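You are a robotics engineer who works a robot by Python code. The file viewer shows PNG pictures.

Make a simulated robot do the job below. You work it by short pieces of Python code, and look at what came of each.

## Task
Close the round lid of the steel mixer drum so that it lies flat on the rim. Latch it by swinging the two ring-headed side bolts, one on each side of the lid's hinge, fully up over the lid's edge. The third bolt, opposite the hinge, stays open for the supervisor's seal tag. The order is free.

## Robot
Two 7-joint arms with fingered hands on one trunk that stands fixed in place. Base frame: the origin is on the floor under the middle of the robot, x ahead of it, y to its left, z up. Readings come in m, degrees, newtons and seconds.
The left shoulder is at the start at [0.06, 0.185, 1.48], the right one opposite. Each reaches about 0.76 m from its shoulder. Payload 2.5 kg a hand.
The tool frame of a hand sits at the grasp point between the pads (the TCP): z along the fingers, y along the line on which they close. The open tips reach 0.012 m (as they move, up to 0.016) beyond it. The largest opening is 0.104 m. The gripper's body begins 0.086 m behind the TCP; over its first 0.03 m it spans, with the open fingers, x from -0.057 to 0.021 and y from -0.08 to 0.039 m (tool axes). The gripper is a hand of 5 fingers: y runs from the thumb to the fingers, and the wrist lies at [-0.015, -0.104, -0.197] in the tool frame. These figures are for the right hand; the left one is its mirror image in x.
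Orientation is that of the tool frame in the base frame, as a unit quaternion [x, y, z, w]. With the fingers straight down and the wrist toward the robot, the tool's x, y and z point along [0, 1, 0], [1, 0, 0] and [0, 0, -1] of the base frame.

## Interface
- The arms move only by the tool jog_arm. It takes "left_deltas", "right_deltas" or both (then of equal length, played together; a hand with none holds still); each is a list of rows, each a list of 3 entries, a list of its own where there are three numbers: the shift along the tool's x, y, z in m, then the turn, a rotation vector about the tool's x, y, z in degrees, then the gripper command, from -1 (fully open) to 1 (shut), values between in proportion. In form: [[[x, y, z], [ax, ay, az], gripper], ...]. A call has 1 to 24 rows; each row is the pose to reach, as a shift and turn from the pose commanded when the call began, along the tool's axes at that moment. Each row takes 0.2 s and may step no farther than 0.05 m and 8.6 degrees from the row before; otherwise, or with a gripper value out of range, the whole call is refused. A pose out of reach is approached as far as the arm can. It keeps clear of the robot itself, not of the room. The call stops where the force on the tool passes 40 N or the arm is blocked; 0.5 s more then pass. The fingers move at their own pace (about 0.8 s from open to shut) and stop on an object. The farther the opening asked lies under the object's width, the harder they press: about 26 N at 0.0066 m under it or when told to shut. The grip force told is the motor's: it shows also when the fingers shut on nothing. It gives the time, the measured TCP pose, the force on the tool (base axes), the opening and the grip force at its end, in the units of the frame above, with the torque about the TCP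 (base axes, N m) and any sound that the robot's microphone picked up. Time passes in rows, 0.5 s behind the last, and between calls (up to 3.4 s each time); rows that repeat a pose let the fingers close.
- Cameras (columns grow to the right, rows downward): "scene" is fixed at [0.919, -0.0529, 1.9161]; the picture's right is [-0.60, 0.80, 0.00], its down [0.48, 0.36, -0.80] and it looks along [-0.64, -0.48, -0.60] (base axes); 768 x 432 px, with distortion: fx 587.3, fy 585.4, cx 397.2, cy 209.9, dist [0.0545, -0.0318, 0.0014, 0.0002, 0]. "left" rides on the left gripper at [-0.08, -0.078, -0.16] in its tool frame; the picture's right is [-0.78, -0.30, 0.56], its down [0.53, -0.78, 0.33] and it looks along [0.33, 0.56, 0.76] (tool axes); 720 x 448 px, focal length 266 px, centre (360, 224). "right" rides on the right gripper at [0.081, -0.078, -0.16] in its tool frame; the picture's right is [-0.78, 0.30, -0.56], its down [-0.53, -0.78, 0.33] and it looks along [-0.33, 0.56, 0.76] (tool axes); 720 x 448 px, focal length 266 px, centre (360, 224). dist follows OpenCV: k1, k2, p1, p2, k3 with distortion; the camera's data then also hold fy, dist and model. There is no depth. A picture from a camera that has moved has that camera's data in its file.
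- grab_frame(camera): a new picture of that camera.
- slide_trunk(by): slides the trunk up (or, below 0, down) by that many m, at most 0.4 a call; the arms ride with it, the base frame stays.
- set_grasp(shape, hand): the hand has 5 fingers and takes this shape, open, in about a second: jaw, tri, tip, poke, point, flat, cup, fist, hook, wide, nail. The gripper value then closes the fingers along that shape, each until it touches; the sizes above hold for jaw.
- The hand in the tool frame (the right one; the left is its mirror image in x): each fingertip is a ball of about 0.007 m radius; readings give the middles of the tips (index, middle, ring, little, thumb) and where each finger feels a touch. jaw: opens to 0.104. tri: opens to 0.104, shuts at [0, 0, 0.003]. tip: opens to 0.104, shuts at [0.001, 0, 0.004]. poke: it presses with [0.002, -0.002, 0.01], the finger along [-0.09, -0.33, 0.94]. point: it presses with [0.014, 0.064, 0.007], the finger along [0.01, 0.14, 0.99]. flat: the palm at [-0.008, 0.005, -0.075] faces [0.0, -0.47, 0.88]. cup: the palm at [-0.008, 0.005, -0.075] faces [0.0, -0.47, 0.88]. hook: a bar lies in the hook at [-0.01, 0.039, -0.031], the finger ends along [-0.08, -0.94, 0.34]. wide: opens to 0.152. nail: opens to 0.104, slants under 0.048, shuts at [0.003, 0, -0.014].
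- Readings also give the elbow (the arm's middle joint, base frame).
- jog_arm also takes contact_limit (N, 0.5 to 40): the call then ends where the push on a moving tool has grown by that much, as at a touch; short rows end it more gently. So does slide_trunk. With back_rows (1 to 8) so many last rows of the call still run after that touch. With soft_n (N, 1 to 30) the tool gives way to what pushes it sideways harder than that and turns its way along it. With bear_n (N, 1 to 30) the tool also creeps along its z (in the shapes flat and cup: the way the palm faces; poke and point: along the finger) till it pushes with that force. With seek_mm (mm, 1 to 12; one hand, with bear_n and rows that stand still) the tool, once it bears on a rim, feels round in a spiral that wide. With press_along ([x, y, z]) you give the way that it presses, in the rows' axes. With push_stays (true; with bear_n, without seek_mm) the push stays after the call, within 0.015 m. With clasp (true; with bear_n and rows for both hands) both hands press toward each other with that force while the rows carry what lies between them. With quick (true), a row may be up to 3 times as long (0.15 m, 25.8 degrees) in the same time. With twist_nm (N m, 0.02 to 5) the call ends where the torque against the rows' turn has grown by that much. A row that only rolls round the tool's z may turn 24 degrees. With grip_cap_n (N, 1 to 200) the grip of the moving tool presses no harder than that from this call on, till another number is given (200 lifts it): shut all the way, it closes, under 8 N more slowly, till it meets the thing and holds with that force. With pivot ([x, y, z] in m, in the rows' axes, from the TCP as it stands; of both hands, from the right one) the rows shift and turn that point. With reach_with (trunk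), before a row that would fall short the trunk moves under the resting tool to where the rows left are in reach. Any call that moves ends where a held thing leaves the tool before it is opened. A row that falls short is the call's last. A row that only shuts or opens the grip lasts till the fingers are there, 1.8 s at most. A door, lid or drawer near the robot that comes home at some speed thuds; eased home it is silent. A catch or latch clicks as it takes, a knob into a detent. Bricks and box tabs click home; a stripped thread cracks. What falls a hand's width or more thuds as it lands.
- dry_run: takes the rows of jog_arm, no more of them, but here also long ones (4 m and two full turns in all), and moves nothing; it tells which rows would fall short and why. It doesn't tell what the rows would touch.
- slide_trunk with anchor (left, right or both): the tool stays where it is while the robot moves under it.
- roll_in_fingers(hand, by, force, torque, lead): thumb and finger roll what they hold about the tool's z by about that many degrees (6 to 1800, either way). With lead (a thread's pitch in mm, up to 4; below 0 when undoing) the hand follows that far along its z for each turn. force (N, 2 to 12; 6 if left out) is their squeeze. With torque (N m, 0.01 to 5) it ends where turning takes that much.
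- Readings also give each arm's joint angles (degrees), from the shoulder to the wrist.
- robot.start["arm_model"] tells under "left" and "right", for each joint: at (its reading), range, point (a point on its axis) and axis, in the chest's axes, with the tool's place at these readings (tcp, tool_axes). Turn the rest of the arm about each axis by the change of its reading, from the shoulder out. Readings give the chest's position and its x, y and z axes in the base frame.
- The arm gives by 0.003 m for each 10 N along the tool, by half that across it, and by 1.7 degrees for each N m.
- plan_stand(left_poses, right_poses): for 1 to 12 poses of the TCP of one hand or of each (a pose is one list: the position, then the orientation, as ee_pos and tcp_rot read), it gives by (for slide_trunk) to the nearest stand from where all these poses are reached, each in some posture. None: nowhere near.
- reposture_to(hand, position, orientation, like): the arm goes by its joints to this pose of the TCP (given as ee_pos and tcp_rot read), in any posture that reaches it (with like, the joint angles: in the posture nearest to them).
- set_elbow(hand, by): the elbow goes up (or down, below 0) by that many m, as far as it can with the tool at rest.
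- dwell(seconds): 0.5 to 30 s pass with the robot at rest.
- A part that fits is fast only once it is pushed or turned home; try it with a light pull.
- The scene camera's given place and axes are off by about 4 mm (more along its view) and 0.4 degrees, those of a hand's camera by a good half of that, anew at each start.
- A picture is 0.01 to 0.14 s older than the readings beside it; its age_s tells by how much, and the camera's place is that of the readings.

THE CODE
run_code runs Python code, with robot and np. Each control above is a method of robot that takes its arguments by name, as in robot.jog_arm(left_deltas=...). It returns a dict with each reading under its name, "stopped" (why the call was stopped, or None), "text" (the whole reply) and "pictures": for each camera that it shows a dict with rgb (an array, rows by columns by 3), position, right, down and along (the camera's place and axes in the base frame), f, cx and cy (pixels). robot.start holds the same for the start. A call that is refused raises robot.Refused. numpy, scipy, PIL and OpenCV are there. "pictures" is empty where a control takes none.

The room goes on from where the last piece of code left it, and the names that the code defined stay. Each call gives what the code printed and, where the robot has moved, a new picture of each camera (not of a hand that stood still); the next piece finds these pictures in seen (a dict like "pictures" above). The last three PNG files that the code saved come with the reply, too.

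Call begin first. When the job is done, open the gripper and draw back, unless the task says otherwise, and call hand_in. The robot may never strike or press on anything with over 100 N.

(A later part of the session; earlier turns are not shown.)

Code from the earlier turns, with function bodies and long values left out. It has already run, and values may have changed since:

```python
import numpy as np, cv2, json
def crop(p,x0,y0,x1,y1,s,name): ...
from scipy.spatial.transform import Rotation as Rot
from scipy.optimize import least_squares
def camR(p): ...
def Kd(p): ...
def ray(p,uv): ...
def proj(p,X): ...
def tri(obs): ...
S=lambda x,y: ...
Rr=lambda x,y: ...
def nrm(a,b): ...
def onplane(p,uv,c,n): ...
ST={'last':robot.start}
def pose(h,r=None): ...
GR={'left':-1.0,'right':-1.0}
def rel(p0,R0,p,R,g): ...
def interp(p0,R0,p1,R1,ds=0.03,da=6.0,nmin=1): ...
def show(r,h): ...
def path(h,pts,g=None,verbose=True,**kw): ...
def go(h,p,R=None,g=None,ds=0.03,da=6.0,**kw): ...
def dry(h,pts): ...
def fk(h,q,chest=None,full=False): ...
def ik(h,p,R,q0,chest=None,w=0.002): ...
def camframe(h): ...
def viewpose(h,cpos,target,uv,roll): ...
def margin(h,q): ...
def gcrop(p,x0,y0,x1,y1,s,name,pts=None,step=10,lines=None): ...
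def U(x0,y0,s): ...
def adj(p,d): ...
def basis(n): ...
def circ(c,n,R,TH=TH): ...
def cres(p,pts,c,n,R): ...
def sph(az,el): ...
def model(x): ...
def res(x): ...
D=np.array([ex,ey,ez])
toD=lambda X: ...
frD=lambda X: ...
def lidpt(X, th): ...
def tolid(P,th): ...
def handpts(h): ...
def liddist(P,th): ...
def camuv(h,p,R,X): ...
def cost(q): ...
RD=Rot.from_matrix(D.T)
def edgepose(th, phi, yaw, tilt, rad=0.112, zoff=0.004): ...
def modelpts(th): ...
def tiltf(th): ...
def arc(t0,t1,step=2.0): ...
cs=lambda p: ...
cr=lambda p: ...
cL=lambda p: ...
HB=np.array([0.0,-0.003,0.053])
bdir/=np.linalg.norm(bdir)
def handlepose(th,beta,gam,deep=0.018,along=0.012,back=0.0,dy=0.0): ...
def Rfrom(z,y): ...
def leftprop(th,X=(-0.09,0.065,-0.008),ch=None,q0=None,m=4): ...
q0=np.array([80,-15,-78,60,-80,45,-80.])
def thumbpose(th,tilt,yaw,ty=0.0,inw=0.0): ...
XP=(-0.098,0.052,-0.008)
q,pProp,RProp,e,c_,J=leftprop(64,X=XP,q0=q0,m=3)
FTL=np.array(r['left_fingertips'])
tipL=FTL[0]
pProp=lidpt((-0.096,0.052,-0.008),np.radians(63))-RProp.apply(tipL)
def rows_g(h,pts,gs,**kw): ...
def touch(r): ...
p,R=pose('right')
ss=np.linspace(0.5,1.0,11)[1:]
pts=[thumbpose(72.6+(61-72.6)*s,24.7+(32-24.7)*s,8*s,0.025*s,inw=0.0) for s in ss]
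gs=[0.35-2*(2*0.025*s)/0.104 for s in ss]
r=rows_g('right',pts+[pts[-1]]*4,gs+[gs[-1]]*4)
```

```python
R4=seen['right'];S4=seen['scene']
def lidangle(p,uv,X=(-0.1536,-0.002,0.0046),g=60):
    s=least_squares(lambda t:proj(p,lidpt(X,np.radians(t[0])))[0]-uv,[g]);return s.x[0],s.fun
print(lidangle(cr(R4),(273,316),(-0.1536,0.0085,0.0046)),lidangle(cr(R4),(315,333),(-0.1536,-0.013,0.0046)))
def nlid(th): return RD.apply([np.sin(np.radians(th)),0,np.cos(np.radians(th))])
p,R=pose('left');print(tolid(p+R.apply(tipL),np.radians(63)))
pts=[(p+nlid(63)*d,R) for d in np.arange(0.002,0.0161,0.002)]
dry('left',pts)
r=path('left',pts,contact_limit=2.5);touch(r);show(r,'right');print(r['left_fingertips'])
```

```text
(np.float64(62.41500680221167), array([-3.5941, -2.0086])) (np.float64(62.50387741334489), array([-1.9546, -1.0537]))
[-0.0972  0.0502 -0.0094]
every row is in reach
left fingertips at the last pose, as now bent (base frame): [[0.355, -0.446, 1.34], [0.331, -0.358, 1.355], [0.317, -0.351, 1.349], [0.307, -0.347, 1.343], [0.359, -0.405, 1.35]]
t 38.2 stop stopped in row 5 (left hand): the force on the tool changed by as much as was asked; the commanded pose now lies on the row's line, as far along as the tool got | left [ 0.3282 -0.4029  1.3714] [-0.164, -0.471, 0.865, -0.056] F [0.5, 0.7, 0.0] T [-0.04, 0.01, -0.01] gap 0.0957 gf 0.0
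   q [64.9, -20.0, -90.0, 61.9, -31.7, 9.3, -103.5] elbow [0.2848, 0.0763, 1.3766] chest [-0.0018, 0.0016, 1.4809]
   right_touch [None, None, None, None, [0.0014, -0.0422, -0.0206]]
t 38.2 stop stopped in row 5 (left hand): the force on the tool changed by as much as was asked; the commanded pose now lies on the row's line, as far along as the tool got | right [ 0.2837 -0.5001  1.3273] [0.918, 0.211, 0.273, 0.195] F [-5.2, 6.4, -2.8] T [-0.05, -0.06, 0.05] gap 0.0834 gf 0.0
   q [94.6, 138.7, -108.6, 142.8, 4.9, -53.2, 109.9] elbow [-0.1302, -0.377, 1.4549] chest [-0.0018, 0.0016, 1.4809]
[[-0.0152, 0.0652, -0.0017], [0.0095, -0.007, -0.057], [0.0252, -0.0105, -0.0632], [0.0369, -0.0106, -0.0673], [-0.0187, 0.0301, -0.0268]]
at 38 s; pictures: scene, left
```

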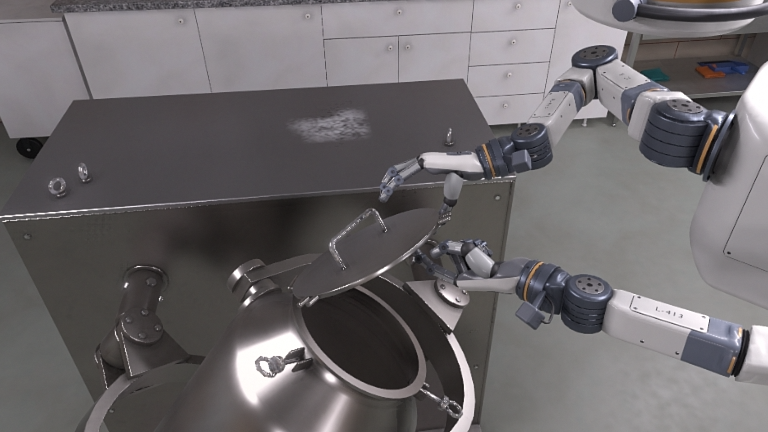

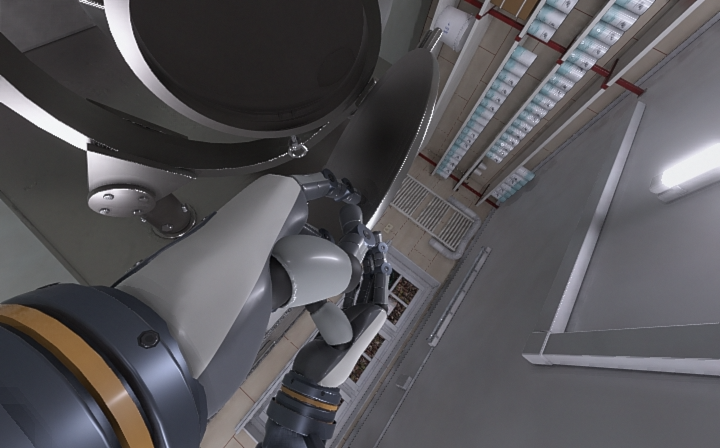

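```python
p,R=pose('left')
pts=[(p+nlid(63)*d,R) for d in np.arange(0.001,0.0071,0.001)]
r=path('left',pts+[pts[-1]]*5);touch(r);show(r,'right');print(r['left_fingertips'])
p,R=pose('left');print(tolid(p+R.apply(r['left_fingertips']),np.radians(62.5)))
```

```text
t 40.8 stop None | left [ 0.33   -0.4059  1.3758] [-0.162, -0.476, 0.863, -0.055] F [0.4, 2.7, -4.3] T [0.29, 0.14, 0.07] gap 0.0 gf 0.0
   q [66.7, -20.7, -91.1, 61.6, -31.0, 8.5, -101.7] elbow [0.285, 0.07, 1.3838] chest [-0.0015, 0.0017, 1.4809]
   left_mean force [-0.48, 3.53, -3.74]
   left_touch [[-0.0147, 0.0611, 0.0041], None, None, None, None]
   right_mean force [-3.38, 5.1, -2.21]
   right_touch [None, None, None, None, [0.0021, -0.0428, -0.0207]]
t 40.8 stop None | right [ 0.2851 -0.4996  1.3287] [0.918, 0.21, 0.273, 0.196] F [-3.6, 5.5, -2.7] T [-0.1, -0.05, 0.06] gap 0.0843 gf 0.1
   q [94.5, 138.7, -108.5, 142.7, 5.0, -53.1, 109.9] elbow [-0.1312, -0.3756, 1.4589] chest [-0.0015, 0.0017, 1.4809]
[[-0.0139, 0.0629, 0.0], [0.0095, -0.007, -0.057], [0.0252, -0.0105, -0.0632], [0.0369, -0.0106, -0.0673], [-0.0187, 0.0301, -0.0268]]
[[-0.0913  0.0544 -0.0017]
 [-0.1754  0.0781 -0.034 ]
 [-0.1862  0.0682 -0.0431]
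 [-0.1919  0.0599 -0.0503]
 [-0.1244  0.0791 -0.012 ]]
at 41 s; pictures: scene, left
```

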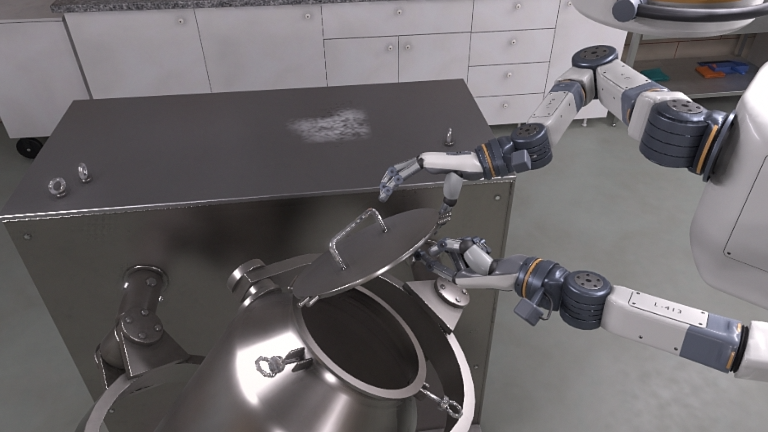

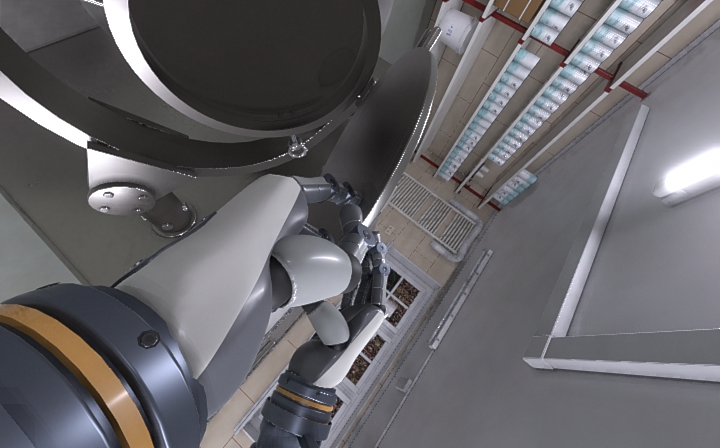

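```python
def xlid(th): return RD.apply([np.cos(np.radians(th)),0,-np.sin(np.radians(th))])
p,R=pose('right')
pts=[(p-xlid(63)*0.0007*i,R) for i in range(1,9)]
gs=list(np.linspace(GR['right'],-1,9)[1:])
dry('right',pts)
r=rows_g('right',pts+[pts[-1]]*5,gs+[-1]*5);touch(r);show(r,'left');print(r['left_fingertips'])
p,R=pose('left');print(tolid(p+R.apply(r['left_fingertips']),np.radians(62.5)))
```

```text
every row is in reach
right fingertips at the last pose, as now bent (base frame): [[0.303, -0.537, 1.353], [0.29, -0.545, 1.346], [0.275, -0.552, 1.342], [0.256, -0.556, 1.348], [0.271, -0.457, 1.305]]
t 46.1 stop None | right [ 0.2831 -0.4968  1.3293] [0.919, 0.21, 0.273, 0.195] F [0.2, 0.0, 0.0] T [-0.02, 0.03, 0.02] gap 0.101 gf 0.0
   q [94.2, 139.2, -107.8, 143.5, 5.6, -53.4, 109.7] elbow [-0.1299, -0.377, 1.4606] chest [0.0005, 0.0015, 1.4805]
   left_mean force [-1.15, 4.93, -4.61]
   left_touch [[-0.0155, 0.0613, 0.0042], None, None, None, None]
   right_mean force [0.04, 0.09, -0.12]
t 46.1 stop None | left [ 0.3284 -0.4067  1.3754] [-0.162, -0.477, 0.862, -0.055] F [-1.5, 4.0, -4.8] T [0.37, 0.18, 0.05] gap 0.0 gf 0.0
   q [66.9, -20.6, -91.4, 61.8, -30.9, 8.4, -101.5] elbow [0.287, 0.0657, 1.3865] chest [0.0005, 0.0015, 1.4805]
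[[-0.0139, 0.0629, 0.0], [0.0095, -0.007, -0.057], [0.0252, -0.0105, -0.0632], [0.0369, -0.0106, -0.0673], [-0.0187, 0.0301, -0.0268]]
[[-0.0914  0.0526 -0.0017]
 [-0.1756  0.0763 -0.0338]
 [-0.1865  0.0664 -0.0429]
 [-0.1922  0.0581 -0.0501]
 [-0.1246  0.0774 -0.012 ]]
at 46 s; pictures: scene, right
```

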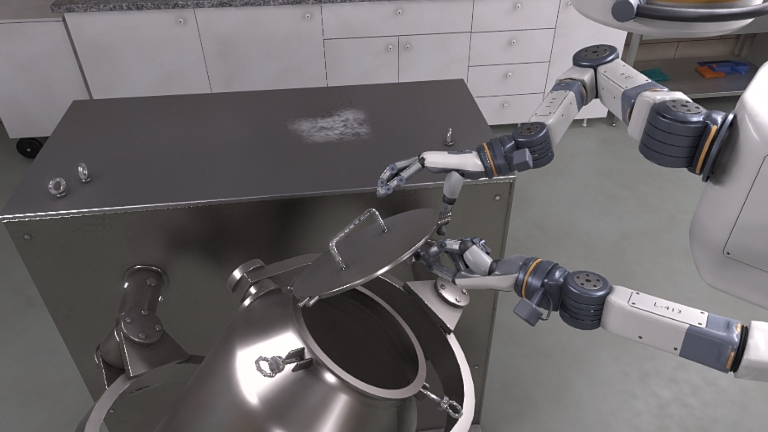

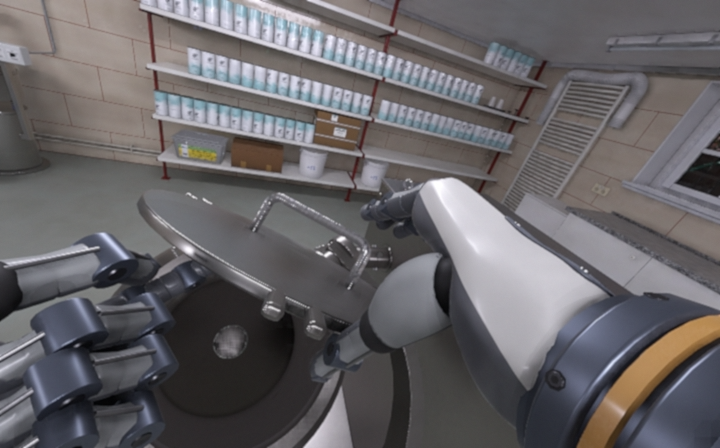

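```python
R5=seen['right'];S5=seen['scene']
print(lidangle(cr(R5),(273,312),(-0.1536,0.0085,0.0046)),lidangle(cr(R5),(314,329),(-0.1536,-0.013,0.0046)))
# hand outline in the tool frame, from the scene picture (plane x=0)
p,R=pose('right')
gcrop(S5,360,120,540,260,6,'a.png',pts=np.vstack([p+R.apply(ST['last']['right_fingertips']),[p+R.apply([0,y,z]) for y in (-0.1,-0.05,0,0.05) for z in (-0.15,-0.1,-0.05,0)]]))
gcrop(R5,120,160,420,390,4,'b.png',pts=np.vstack([modelpts(62.8)[48:99],lidpt(np.array([HB+bdir*s for s in np.linspace(-0.06,0.06,7)]),np.radians(62.8))]))
```

```text
(np.float64(62.56745462845343), array([-0.4815, -0.2699])) (np.float64(62.65570034985782), array([0.501 , 0.2708]))
at 46 s; pictures: a.png, b.png
```

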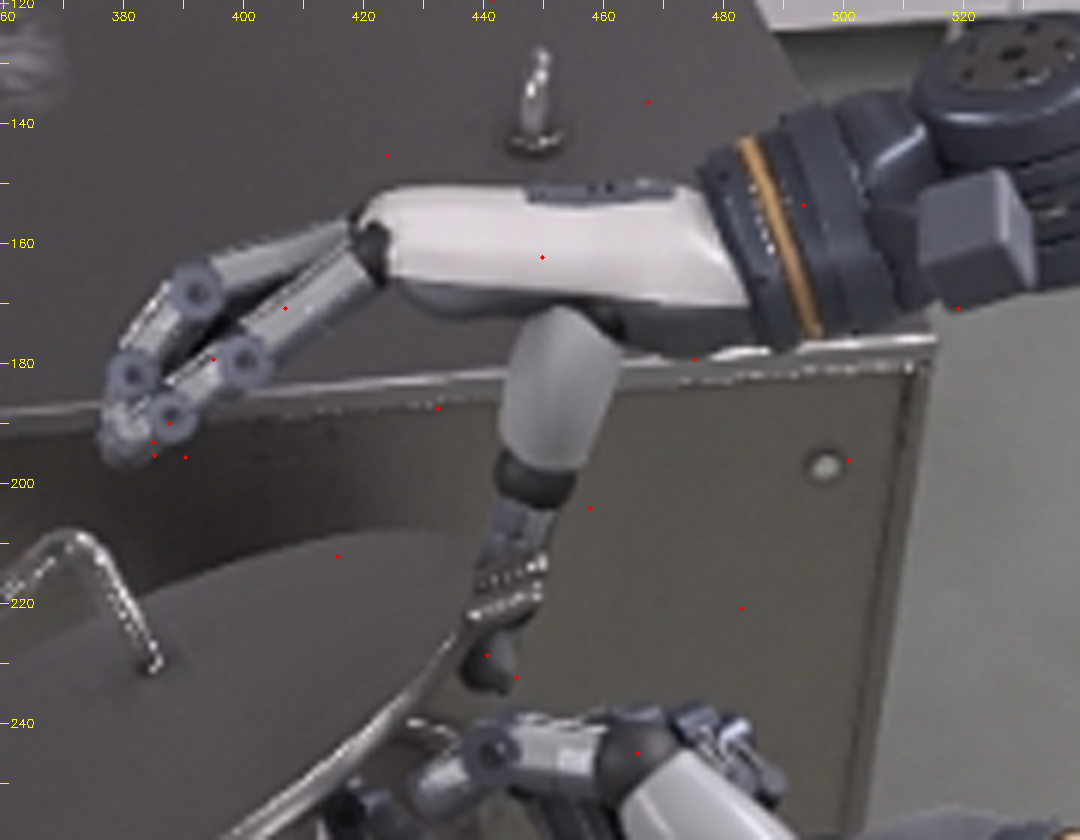

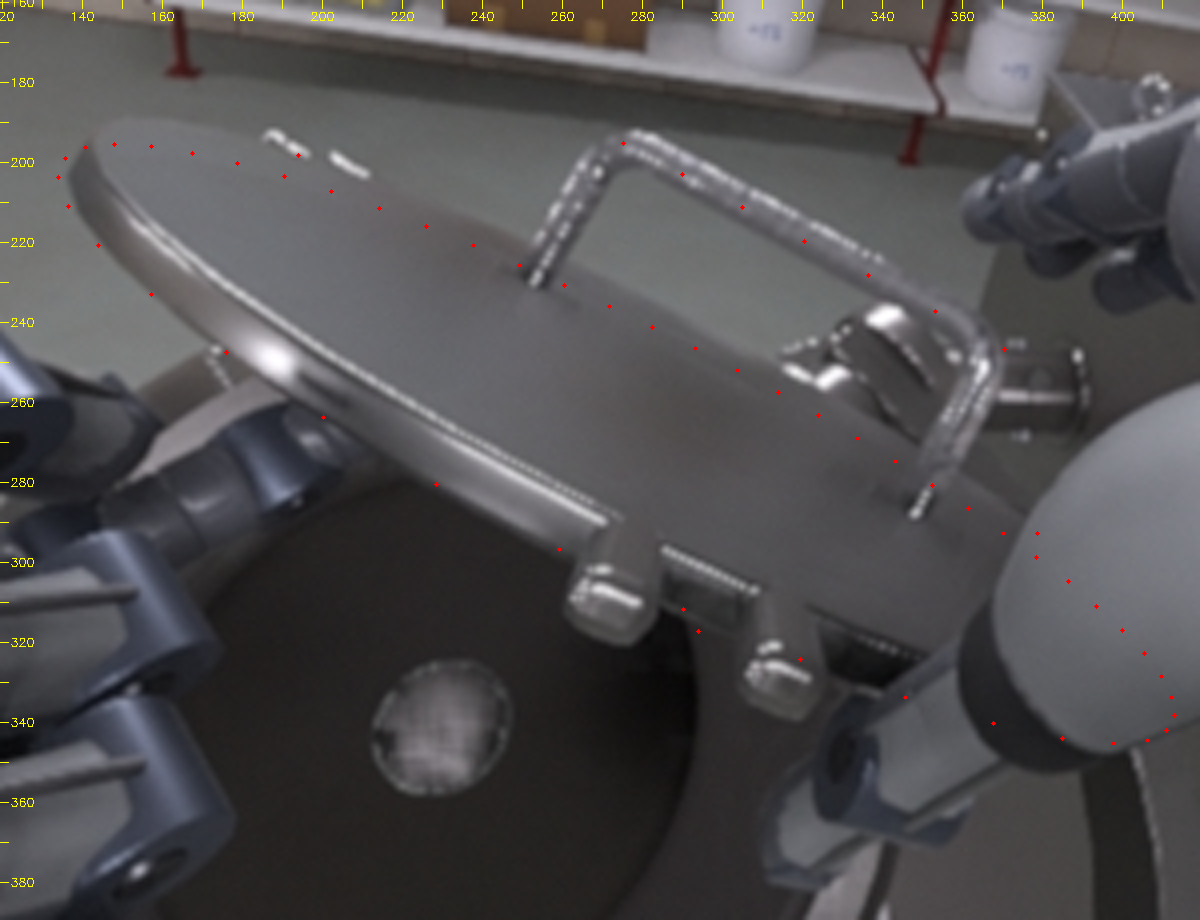

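```python
TH=np.linspace(0,2*np.pi,361);thL=62.6
def seg(a,b,ra,rb,n=6): return [np.r_[np.array(a)*(1-s)+np.array(b)*s,ra*(1-s)+rb*s] for s in np.linspace(0,1,n)]
def handmodel(open_=0.104):
    yt=open_/2+0.0075;k=open_/0.104
    tm=[0,-0.016-0.025*k,-0.043]
    S_=seg([0,-yt,0.002],tm,0.008,0.010)+seg(tm,[0,-0.012,-0.088],0.013,0.016)
    for xx,zz in [(0.006,0.004),(-0.011,0.004),(-0.028,0.0),(-0.043,-0.015)]:
        pm=[xx,0.04+0.022*k,zz-0.042+0.01*k]
        S_+=seg([xx,yt,zz],pm,0.0075,0.009,4)+seg(pm,[xx,0.024,-0.07],0.009,0.01,4)
    for xx in (0.005,-0.018,-0.04): S_+=seg([xx,0.015,-0.078],[xx*0.5-0.008,-0.045,-0.13],0.016,0.026,4)
    S_+=seg([-0.015,-0.05,-0.13],[-0.015,-0.104,-0.197],0.036,0.04,4)+[np.array([0.081,-0.078,-0.16,0.022])]
    return np.array(S_)
def segd(P,a,b):
    a=np.array(a);d=np.array(b)-a;t=np.clip((P-a)@d/(d@d),0,1);return np.linalg.norm(P-a-np.outer(t,d),axis=1)
def clear_lid(p,R,th,op=0.104):
    M=handmodel(op);Q=tolid(p+R.apply(M[:,:3]),np.radians(th))
    dl=np.hypot(np.maximum(np.hypot(Q[:,0],Q[:,1])-0.136,0),np.maximum(np.maximum(Q[:,2]-0.010,-Q[:,2]),0))
    for ang in (180,60,-60):
        u=np.array([np.cos(np.radians(ang)),np.sin(np.radians(ang)),0]);v=np.array([-u[1],u[0],0])
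        for s in (-0.011,0.011): dl=np.minimum(dl,segd(Q,u*0.13+v*s+[0,0,0.005],u*0.151+v*s+[0,0,0.005])-0.005)
    a,b=HB+bdir*0.06,HB-bdir*0.06
    dh=np.minimum(segd(Q,a,b),np.minimum(segd(Q,a,a*[1,1,0]),segd(Q,b,b*[1,1,0])))-0.005
    return round((dl-M[:,3]).min(),4),round((dh-M[:,3]).min(),4)
p0,R0=pose('right');print(clear_lid(p0,R0,thL))
yl=D[1];nn=nlid(thL);xl=xlid(thL)
p1=p0-yl*0.045-xl*0.012+nn*0.004
p2=p1-xl*0.012+nn*0.06-yl*0.005
pH,RH=handlepose(thL,20,10,back=0.085)
print(tolid(pH,np.radians(thL)),np.degrees((RH*R0.inv()).magnitude()))
pts=interp(p0,R0,p1,R0,0.012)+interp(p1,R0,p2,R0,0.015)+interp(p2,R0,p2+nn*0.03,R0,0.015)+interp(p2+nn*0.03,R0,pH,RH,0.02,5)
print(len(pts),[clear_lid(p,R,thL) for p,R in pts])
dry('right',pts)
```

```text
(np.float64(-0.0004), np.float64(0.029))
[-0.0199  0.0076  0.115 ] 46.910959071506646
21 [(np.float64(0.0028), np.float64(0.0304)), (np.float64(0.0083), np.float64(0.0347)), (np.float64(0.0134), np.float64(0.0391)), (np.float64(0.0198), np.float64(0.0444)), (np.float64(0.0157), np.float64(0.0534)), (np.float64(0.0171), np.float64(0.0634)), (np.float64(0.0204), np.float64(0.0739)), (np.float64(0.0274), np.float64(0.0849)), (np.float64(0.0367), np.float64(0.0961)), (np.float64(0.048), np.float64(0.1088)), (np.float64(0.0608), np.float64(0.1104)), (np.float64(0.0574), np.float64(0.1022)), (np.float64(0.0561), np.float64(0.0948)), (np.float64(0.057), np.float64(0.0885)), (np.float64(0.059), np.float64(0.0836)), (np.float64(0.0613), np.float64(0.0803)), (np.float64(0.0637), np.float64(0.0788)), (np.float64(0.0663), np.float64(0.0779)), (np.float64(0.069), np.float64(0.0768)), (np.float64(0.0718), np.float64(0.0743)), (np.float64(0.0748), np.float64(0.0721))]
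right hand would fall short: row 5, 6, 7, 8, 9, 10, 11, 12, 13, 14, 15, 16, 17, 18, 19, 20, 21 (row 5: the arm would meet the robot's body; short by 0.012 m and 0.0 degrees; another posture of the arm reaches the last pose; with reach_with the robot looks for a place from which the rows are in reach)
right fingertips at the last pose, as now bent (base frame): [[0.371, -0.632, 1.364], [0.355, -0.635, 1.359], [0.337, -0.636, 1.359], [0.319, -0.64, 1.374], [0.353, -0.52, 1.393]]
at 46 s; pictures: scene
```

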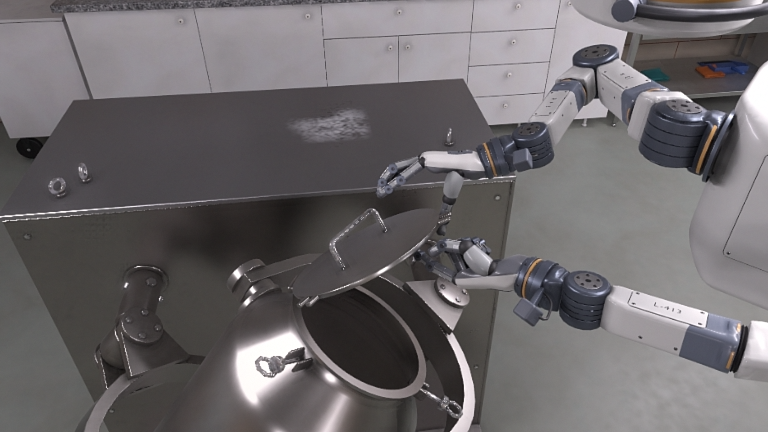

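```python
TT=np.array([0,-0.059,0.002])
t0=p0+R0.apply(TT)
def mk(dx,dy,dn,tilt,yaw):
    R=Rot.from_rotvec(nn*np.radians(yaw))*Rot.from_rotvec(yl*np.radians(tilt))*R0
    return t0+xl*dx+yl*dy+nn*dn-R.apply(TT),R
cands={'A':[mk(-0.018,-0.03,0.004,10,-5),mk(-0.028,-0.03,0.035,22,-12),mk(-0.01,-0.02,0.08,30,-18)],
       'B':[mk(-0.022,-0.015,0.006,14,-5),mk(-0.034,-0.015,0.035,25,-12),mk(-0.01,-0.01,0.08,30,-18)],
       'C':[mk(-0.018,-0.03,0.004,10,0),mk(-0.028,-0.03,0.035,22,0),mk(-0.01,-0.02,0.08,30,-10)]}
PL={}
for k,w in cands.items():
    w=[(p0,R0)]+w+[(pH,RH)];pts=[]
    for a_,b_ in zip(w[:-1],w[1:]): pts+=interp(*a_,*b_,0.02,4)
    PL[k]=pts;cc=np.array([clear_lid(p,R,thL) for p,R in pts]);print(k,len(pts),cc[:,0],cc[:,1].min());dry('right',pts)
```

```text
A 16 [0.0037 0.0105 0.0169 0.0161 0.0156 0.0175 0.0196 0.0186 0.0265 0.0392
 0.0446 0.0506 0.0566 0.0626 0.0687 0.0748] 0.0264
every row is in reach
right fingertips at the last pose, as now bent (base frame): [[0.371, -0.632, 1.364], [0.355, -0.635, 1.359], [0.337, -0.636, 1.359], [0.319, -0.64, 1.374], [0.353, -0.52, 1.393]]
B 16 [0.0018 0.0058 0.0099 0.0139 0.0142 0.0148 0.0174 0.02   0.0179 0.0257
 0.0388 0.0458 0.053  0.0602 0.0675 0.0748] 0.0234
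every row is in reach
right fingertips at the last pose, as now bent (base frame): [[0.371, -0.632, 1.364], [0.355, -0.635, 1.359], [0.337, -0.636, 1.359], [0.319, -0.64, 1.374], [0.353, -0.52, 1.393]]
C 15 [0.0037 0.0105 0.017  0.0156 0.0167 0.0196 0.018  0.0218 0.0294 0.0392
 0.0457 0.0529 0.0602 0.0675 0.0748] 0.026
right hand would fall short: row 5 (row 5: the arm would meet the robot's body; short by 0.007 m and 4.0 degrees; another posture of the arm reaches the last pose; with reach_with the robot looks for a place from which the rows are in reach)
right fingertips at the last pose, as now bent (base frame): [[0.371, -0.632, 1.364], [0.355, -0.635, 1.359], [0.337, -0.636, 1.359], [0.319, -0.64, 1.374], [0.353, -0.52, 1.393]]
at 46 s; pictures: scene
```

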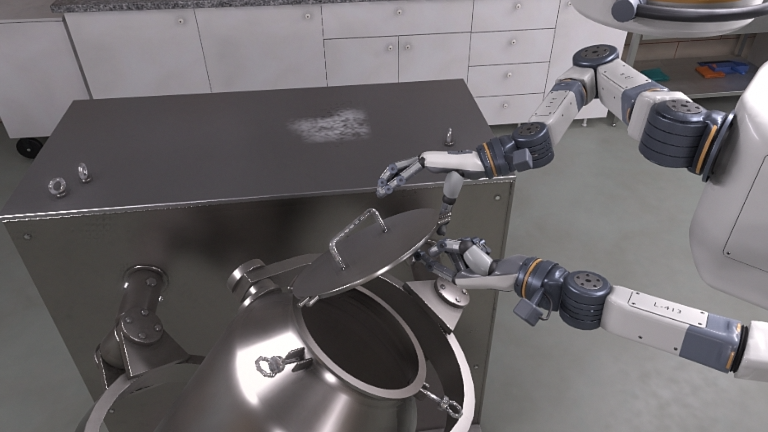

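```python
w=[(p0,R0)]+cands['A'];pts=[]
for a_,b_ in zip(w[:-1],w[1:]): pts+=interp(*a_,*b_,0.012,2.5)
print(len(pts))
r=path('right',pts);touch(r)
if not r['stopped']:
    r=go('right',pH,RH,ds=0.015,da=3);touch(r)
show(r,'left')
```

```text
15
t 49.6 stop None | right [ 0.2579 -0.5536  1.3633] [0.983, 0.11, 0.136, -0.049] F [-0.1, 0.0, 0.7] T [0.0, 0.0, 0.01] gap 0.101 gf 0.0
   q [69.2, 128.5, -65.9, 113.5, 78.5, -65.6, 76.0] elbow [-0.0789, -0.4053, 1.5427] chest [0.0007, 0.0012, 1.4804]
   left_touch [[-0.0152, 0.0611, 0.0045], None, None, None, None]
t 51.7 stop None | right [ 0.3596 -0.5759  1.3787] [0.985, 0.037, 0.109, -0.127] F [0.2, -0.4, 0.0] T [-0.02, 0.01, 0.01] gap 0.101 gf 0.1
   q [59.3, 95.2, -40.0, 81.5, 71.3, -91.0, 74.1] elbow [0.0596, -0.4517, 1.4987] chest [0.0014, -0.0002, 1.4808]
   left_touch [[-0.0145, 0.0602, 0.0049], None, None, None, None]
t 51.7 stop None | left [ 0.3288 -0.4062  1.3733] [-0.161, -0.478, 0.862, -0.054] F [-0.7, 3.7, -6.3] T [0.37, 0.17, 0.1] gap 0.096 gf 0.1
   q [66.8, -20.6, -91.4, 61.6, -30.9, 8.5, -101.5] elbow [0.2875, 0.0701, 1.3826] chest [0.0014, -0.0002, 1.4808]
at 52 s; pictures: scene, right, left
```

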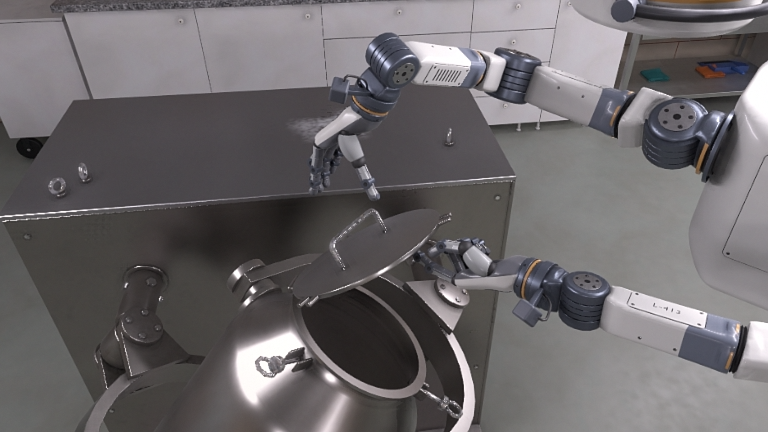

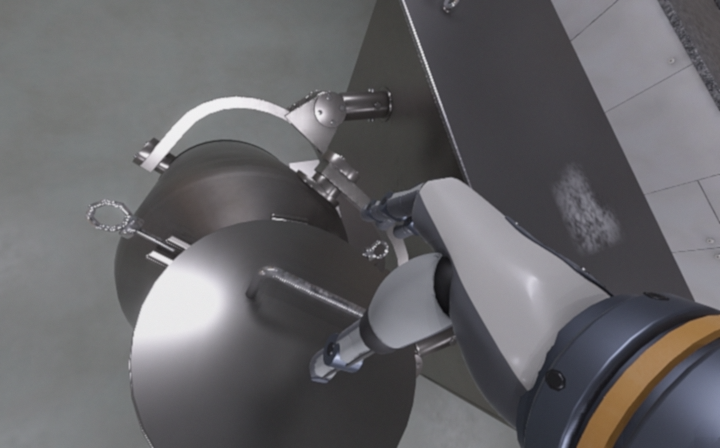

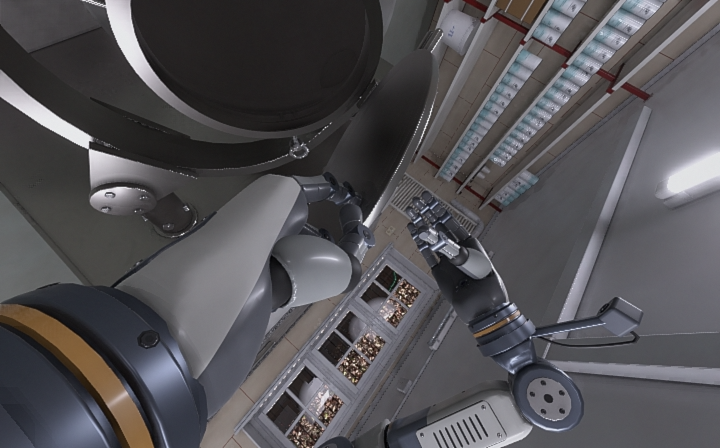

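```python
R6=seen['right'];S6=seen['scene']
gcrop(R6,80,170,460,448,3,'a.png',pts=np.vstack([modelpts(62.3)[48:],lidpt(np.array([HB+bdir*s for s in np.linspace(-0.06,0.06,7)]),np.radians(62.3))]))
qR=np.array(ST['last']['right_joint angles'])
for be,ga in [(15,10),(10,0),(5,5),(15,0)]:
    print(be,ga,clear_lid(*handlepose(62.3,be,ga,deep=0.015),62.3,0.06))
    pts=[handlepose(62.3,be,ga,deep=0.015,back=0.05)]+[handlepose(t,be,ga,deep=0.015) for t in [62.3,55,48,40,32,24,16,8,0]]+[handlepose(0,be,ga,deep=0.015,back=0.06)]
    dry('right',pts)
```

```text
15 10 (np.float64(0.0091), np.float64(0.0205))
right hand would fall short: row 7, 8, 9, 10, 11 (row 7: the arm would meet the other arm; short by 0.014 m and 6.0 degrees; another posture of the arm reaches the last pose; with reach_with the robot looks for a place from which the rows are in reach)
right fingertips at the last pose, as now bent (base frame): [[0.353, -0.516, 1.236], [0.34, -0.521, 1.226], [0.324, -0.521, 1.218], [0.302, -0.51, 1.219], [0.379, -0.421, 1.174]]
10 0 (np.float64(0.0117), np.float64(0.0205))
right hand would fall short: row 7, 8, 9, 10, 11 (row 7: the arm would meet the other arm; short by 0.009 m and 4.0 degrees; the last pose is in reach with the trunk moved by 0.05 m; with reach_with the robot looks for a place from which the rows are in reach)
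right fingertips at the last pose, as now bent (base frame): [[0.361, -0.522, 1.238], [0.346, -0.525, 1.23], [0.33, -0.523, 1.224], [0.309, -0.512, 1.229], [0.382, -0.42, 1.184]]
5 5 (np.float64(0.0149), np.float64(0.0205))
right hand would fall short: row 8, 9, 10, 11 (row 8: the arm would meet the other arm; short by 0.021 m and 8.0 degrees; the last pose is in reach with the trunk moved by 0.05 m; with reach_with the robot looks for a place from which the rows are in reach)
right fingertips at the last pose, as now bent (base frame): [[0.359, -0.528, 1.234], [0.345, -0.531, 1.225], [0.329, -0.53, 1.218], [0.307, -0.521, 1.222], [0.376, -0.422, 1.187]]
15 0 (np.float64(0.0089), np.float64(0.0205))
right hand would fall short: row 7, 8, 9, 10, 11 (row 7: the arm would meet the other arm; short by 0.017 m and 7.0 degrees; another posture of the arm reaches the last pose; with reach_with the robot looks for a place from which the rows are in reach)
right fingertips at the last pose, as now bent (base frame): [[0.359, -0.516, 1.24], [0.345, -0.519, 1.232], [0.328, -0.517, 1.226], [0.308, -0.505, 1.23], [0.386, -0.42, 1.178]]
at 52 s; pictures: scene, a.png
```

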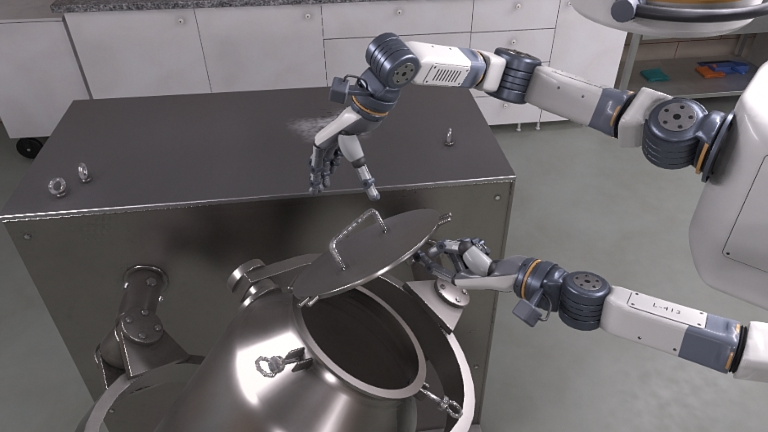

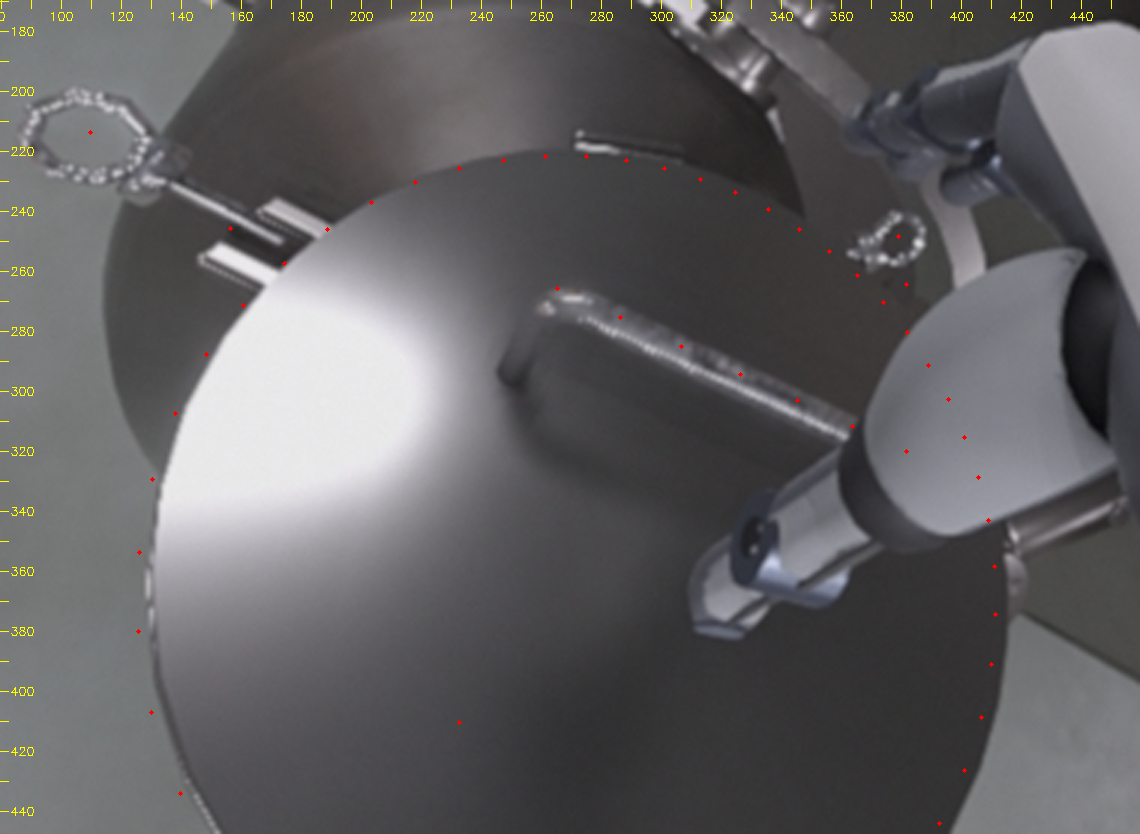

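```python
BE,GA=10,5
for dz in [0,0.05]:
    q=qR.copy();ch=np.array(ST['last']['chest position'])+[0,0,dz]
    for t in [62,45,30,15,0]:
        q,e,a=ik('right',*handlepose(t,BE,GA,deep=0.015),q,ch);print(dz,t,q.round(),round(e,4),margin('right',q).round())
thL=62.3
pa,Ra=handlepose(thL,BE,GA,deep=0.015,back=0.05)
r=go('right',pa,Ra,g=-0.1,ds=0.01,da=2.5)
pb,Rb=handlepose(thL,BE,GA,deep=0.015)
r=go('right',pb,Rb,ds=0.005);touch(r);show(r,'left')
p,R=pose('right');print(tolid(p+R.apply(r['right_fingertips']),np.radians(thL)))
```

```text
0 62 [ 54.  89. -45.  75.  77. -87.  73.] 0.0 28.0
0 45 [ 50. 101. -58. 103.  64. -70. 105.] 0.0 41.0
0 30 [ 45.  98. -66. 116.  38. -73. 134.] 0.0 28.0
0 15 [ 39.  86. -72. 116.  14. -87. 154.] 0.0 18.0
0 0 [ 35.  71. -77. 103.  -3. -99. 164.] 0.0 8.0
0.05 62 [ 48.  90. -51.  76.  80. -76.  75.] 0.0 39.0
0.05 45 [ 43.  98. -62. 102.  59. -62. 111.] 0.0 42.0
0.05 30 [ 38.  93. -68. 112.  31. -69. 141.] 0.0 31.0
0.05 15 [ 33.  80. -73. 108.   9. -84. 159.] 0.0 13.0
0.05 0 [ 31.  64. -77.  93.  -6. -95. 169.] 0.0 3.0
t 53.2 stop None | right [ 0.3692 -0.5745  1.3466] [0.974, 0.039, 0.063, -0.213] F [0.6, 0.1, -0.3] T [0.01, 0.03, -0.02] gap 0.0572 gf 0.1
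   q [62.2, 83.5, -37.0, 64.8, 67.8, -98.7, 63.1] elbow [0.105, -0.4523, 1.4755] chest [0.0013, -0.0, 1.4808]
t 55.7 stop None | right [ 0.3751 -0.5529  1.3016] [0.975, 0.04, 0.064, -0.208] F [-0.2, 0.3, 0.5] T [-0.02, 0.05, 0.01] gap 0.0574 gf 0.1
   q [51.8, 88.7, -42.1, 74.2, 76.7, -87.3, 72.3] elbow [0.0836, -0.4563, 1.4807] chest [0.0014, -0.0001, 1.4808]
   left_touch [[-0.0155, 0.0614, 0.0044], None, None, None, None]
t 55.7 stop None | left [ 0.3299 -0.4055  1.3737] [-0.161, -0.48, 0.861, -0.053] F [-0.9, 4.0, -6.4] T [0.44, 0.22, 0.08] gap 0.096 gf 0.1
   q [66.9, -20.5, -91.5, 61.7, -30.9, 8.4, -101.3] elbow [0.2865, 0.0715, 1.3834] chest [0.0014, -0.0001, 1.4808]
[[ 0.0421 -0.0028  0.0408]
 [ 0.0367 -0.0181  0.0414]
 [ 0.0287 -0.0339  0.0426]
 [ 0.02   -0.0471  0.0535]
 [-0.0223  0.024   0.0292]]
at 56 s; pictures: scene, right
```

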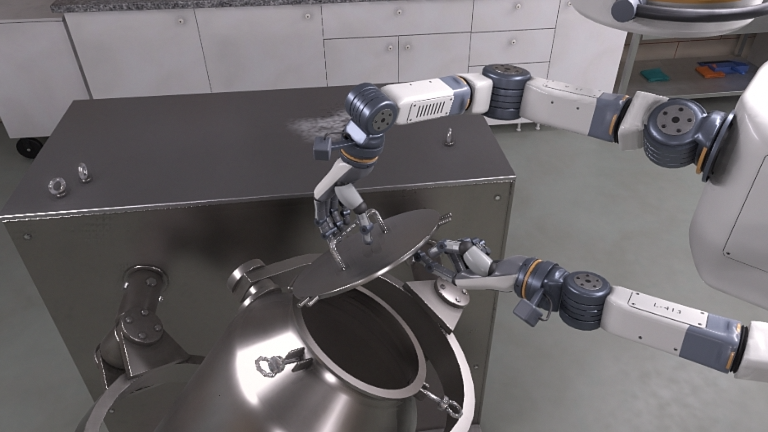

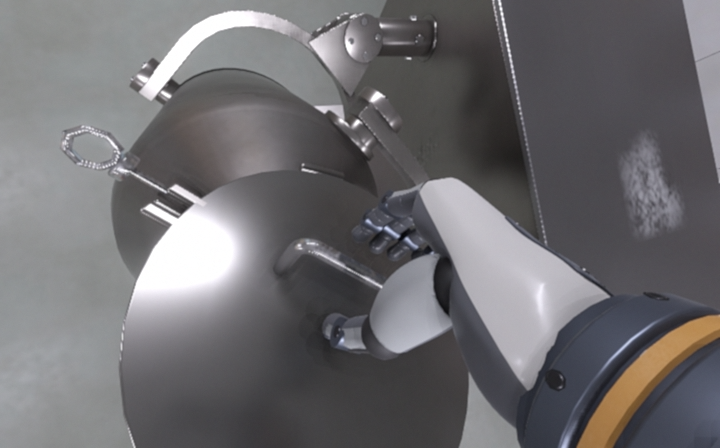

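```python
pb,Rb=handlepose(thL,BE,GA,deep=0.015,dy=-0.003)
r=rows_g('right',[(pb,Rb)]*10,[0.1,0.3,0.5,0.65,0.8,0.9,1,1,1,1]);touch(r);show(r,'left');print(r['right_fingertips'])
p,R=pose('right');print('bar in tool',R.inv().apply(lidpt(HB+bdir*0.012,np.radians(thL))-p))
```

```text
t 60.1 stop None | right [ 0.3757 -0.5497  1.3035] [0.974, 0.046, 0.065, -0.211] F [-0.6, 3.6, -0.6] T [-0.04, -0.11, 0.07] gap 0.0002 gf 26.2
   q [51.6, 89.3, -42.3, 75.3, 77.5, -87.0, 72.3] elbow [0.0811, -0.4559, 1.4809] chest [0.0008, 0.0006, 1.4808]
   left_mean force [-1.18, 4.85, -6.6]
   left_touch [[-0.0149, 0.0619, 0.0028], None, None, None, None]
   right_mean force [-0.18, 0.72, -0.04]
   right_touch [[0.0078, 0.0052, -0.0138], None, None, [-0.0434, 0.0043, -0.0173], None]
t 60.1 stop None | left [ 0.3293 -0.4062  1.374 ] [-0.16, -0.479, 0.862, -0.054] F [-1.0, 4.8, -6.2] T [0.43, 0.24, 0.1] gap 0.0 gf 0.0
   q [66.8, -20.6, -91.4, 61.7, -30.9, 8.5, -101.4] elbow [0.2869, 0.0736, 1.3851] chest [0.0008, 0.0006, 1.4808]
[[0.0069, 0.0027, 0.003], [-0.0105, 0.0018, 0.0022], [-0.0277, 0.0007, 0.0003], [-0.0429, 0.0058, -0.0127], [-0.0012, -0.0035, 0.0013]]
bar in tool [-0.0017  0.0036 -0.0146]
at 60 s; pictures: scene, right, left
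```

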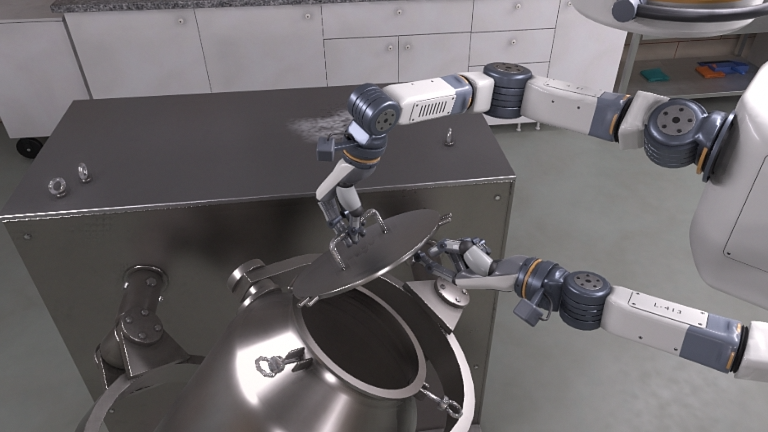

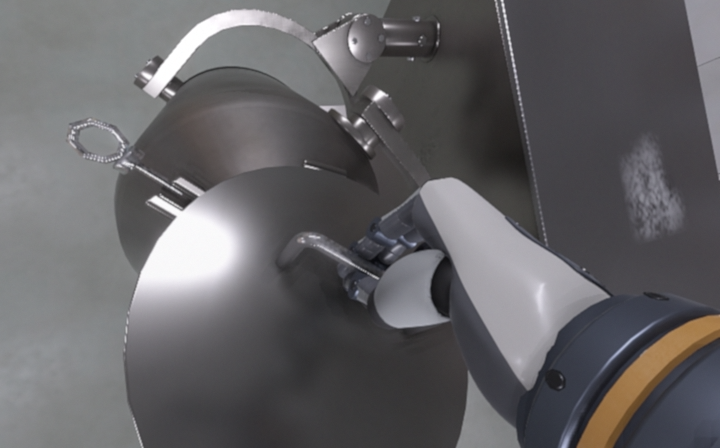

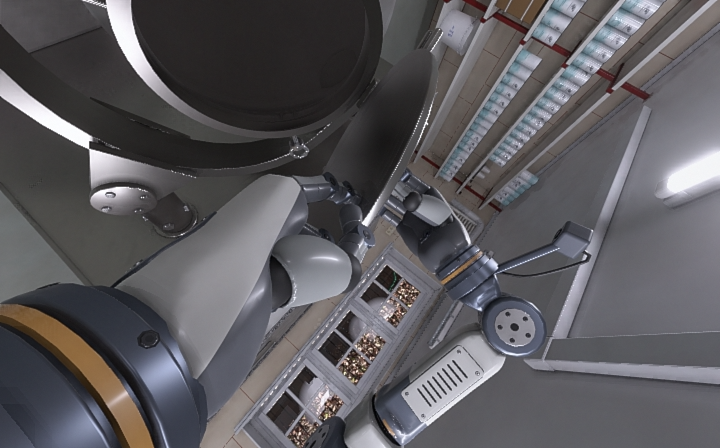

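```python
CMD={'right':(pb,Rb)}
def cpath(h,pts,g=None,**kw):
    if g is not None: GR[h]=g
    p0,R0=CMD[h]
    r=robot.jog_arm(**{h+'_deltas':[rel(p0,R0,p,R,GR[h]) for p,R in pts]},**kw);ST['last']=r
    CMD[h]=pts[-1] if not r['stopped'] else pose(h)
    show(r,h);touch(r);print('   cmd-meas',CMD[h][0]-pose(h)[0]);return r
hp=lambda t,**k:handlepose(t,BE,GA,deep=0.015,dy=-0.003,**k)
pts=[hp(t) for t in np.linspace(thL,66.5,8)[1:]]
r=cpath('right',pts+[pts[-1]]*5);show(r,'left');print(r['right_fingertips'])
```

```text
t 62.7 stop None | right [ 0.3758 -0.5512  1.3061] [0.968, 0.052, 0.043, -0.242] F [-4.9, 13.1, -7.4] T [-0.17, -0.23, 0.02] gap 0.0002 gf 26.1
   q [55.9, 83.3, -39.6, 66.3, 74.1, -94.1, 65.2] elbow [0.1044, -0.4537, 1.469] chest [-0.0007, 0.0013, 1.4798]
   left_mean force [0.31, 1.49, -5.99]
   left_touch [[-0.0157, 0.0605, 0.0038], None, None, None, None]
   right_mean force [-5.59, 12.79, -7.39]
   right_touch [[0.0074, 0.0036, -0.0134], None, None, [-0.0432, 0.003, -0.0138], [-0.0011, -0.0025, -0.0048]]
   cmd-meas [ 0.0001 -0.0068  0.0032]
t 62.7 stop None | left [ 0.3277 -0.4057  1.3784] [-0.162, -0.475, 0.863, -0.055] F [0.2, 1.3, -6.4] T [0.29, 0.17, 0.06] gap 0.0 gf 0.1
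   q [66.5, -20.8, -90.9, 61.4, -31.1, 8.7, -101.9] elbow [0.2828, 0.0719, 1.3797] chest [-0.0007, 0.0013, 1.4798]
[[0.0045, 0.0017, 0.0029], [-0.011, 0.0006, 0.0019], [-0.0277, 0.0007, 0.0003], [-0.044, 0.0066, -0.0124], [-0.0013, -0.0043, 0.0008]]
at 63 s; pictures: scene, right
```

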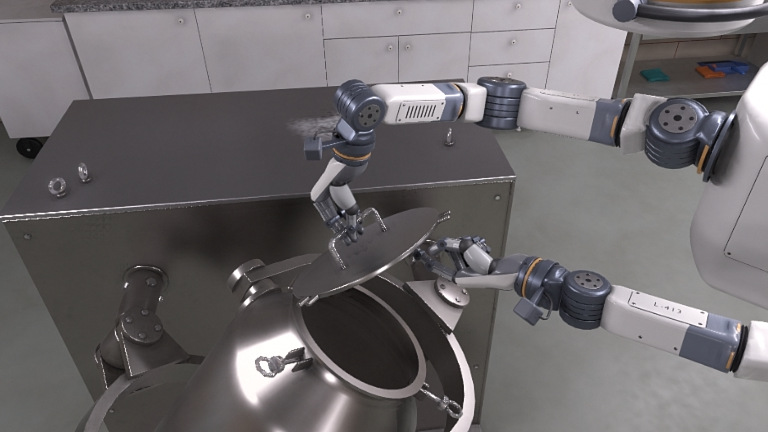

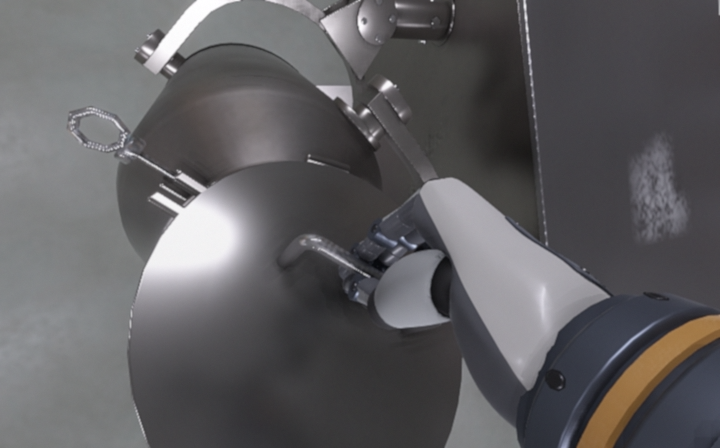

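```python
p,R=pose('left')
r=go('left',p-nlid(63)*0.022,R,ds=0.003);touch(r);show(r,'right')
r=robot.dwell(seconds=2);ST['last']=r;touch(r);show(r,'right');print(r['right_fingertips'])
```

```text
t 65.4 stop None | left [ 0.3294 -0.396   1.36  ] [-0.164, -0.471, 0.865, -0.057] F [-0.3, 0.2, -0.3] T [0.03, 0.01, -0.01] gap 0.0959 gf 0.0
   q [62.1, -18.9, -89.2, 62.1, -33.1, 10.2, -105.3] elbow [0.2776, 0.0802, 1.3642] chest [-0.001, 0.0014, 1.4798]
   right_touch [[0.0074, 0.0039, -0.0131], None, None, [-0.0434, 0.0032, -0.0142], [-0.0008, -0.003, -0.0051]]
t 65.4 stop None | right [ 0.3757 -0.5513  1.3062] [0.968, 0.053, 0.042, -0.243] F [-5.6, 12.6, -7.0] T [-0.13, -0.18, 0.04] gap 0.0002 gf 25.8
   q [55.9, 83.3, -39.6, 66.3, 74.0, -94.0, 65.1] elbow [0.1044, -0.4537, 1.469] chest [-0.001, 0.0014, 1.4798]
   left_mean force [0.01, 0.04, -0.06]
   right_mean force [-5.35, 11.92, -7.43]
   right_touch [[0.0088, 0.005, -0.0129], None, None, [-0.0434, 0.0035, -0.0139], [-0.0013, -0.0029, -0.0059]]
t 67.4 stop None | right [ 0.3754 -0.5515  1.306 ] [0.968, 0.052, 0.042, -0.243] F [-4.8, 11.0, -7.9] T [-0.13, -0.17, -0.03] gap 0.0002 gf 26.1
   q [55.9, 83.3, -39.6, 66.2, 74.0, -94.1, 65.1] elbow [0.1044, -0.4537, 1.469] chest [-0.001, 0.0014, 1.4798]
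[[0.0062, 0.0023, 0.0037], [-0.0095, 0.0006, 0.0016], [-0.0277, 0.0007, 0.0003], [-0.0426, 0.0062, -0.0121], [-0.0016, -0.0038, 0.0012]]
at 67 s; pictures: scene, left
```

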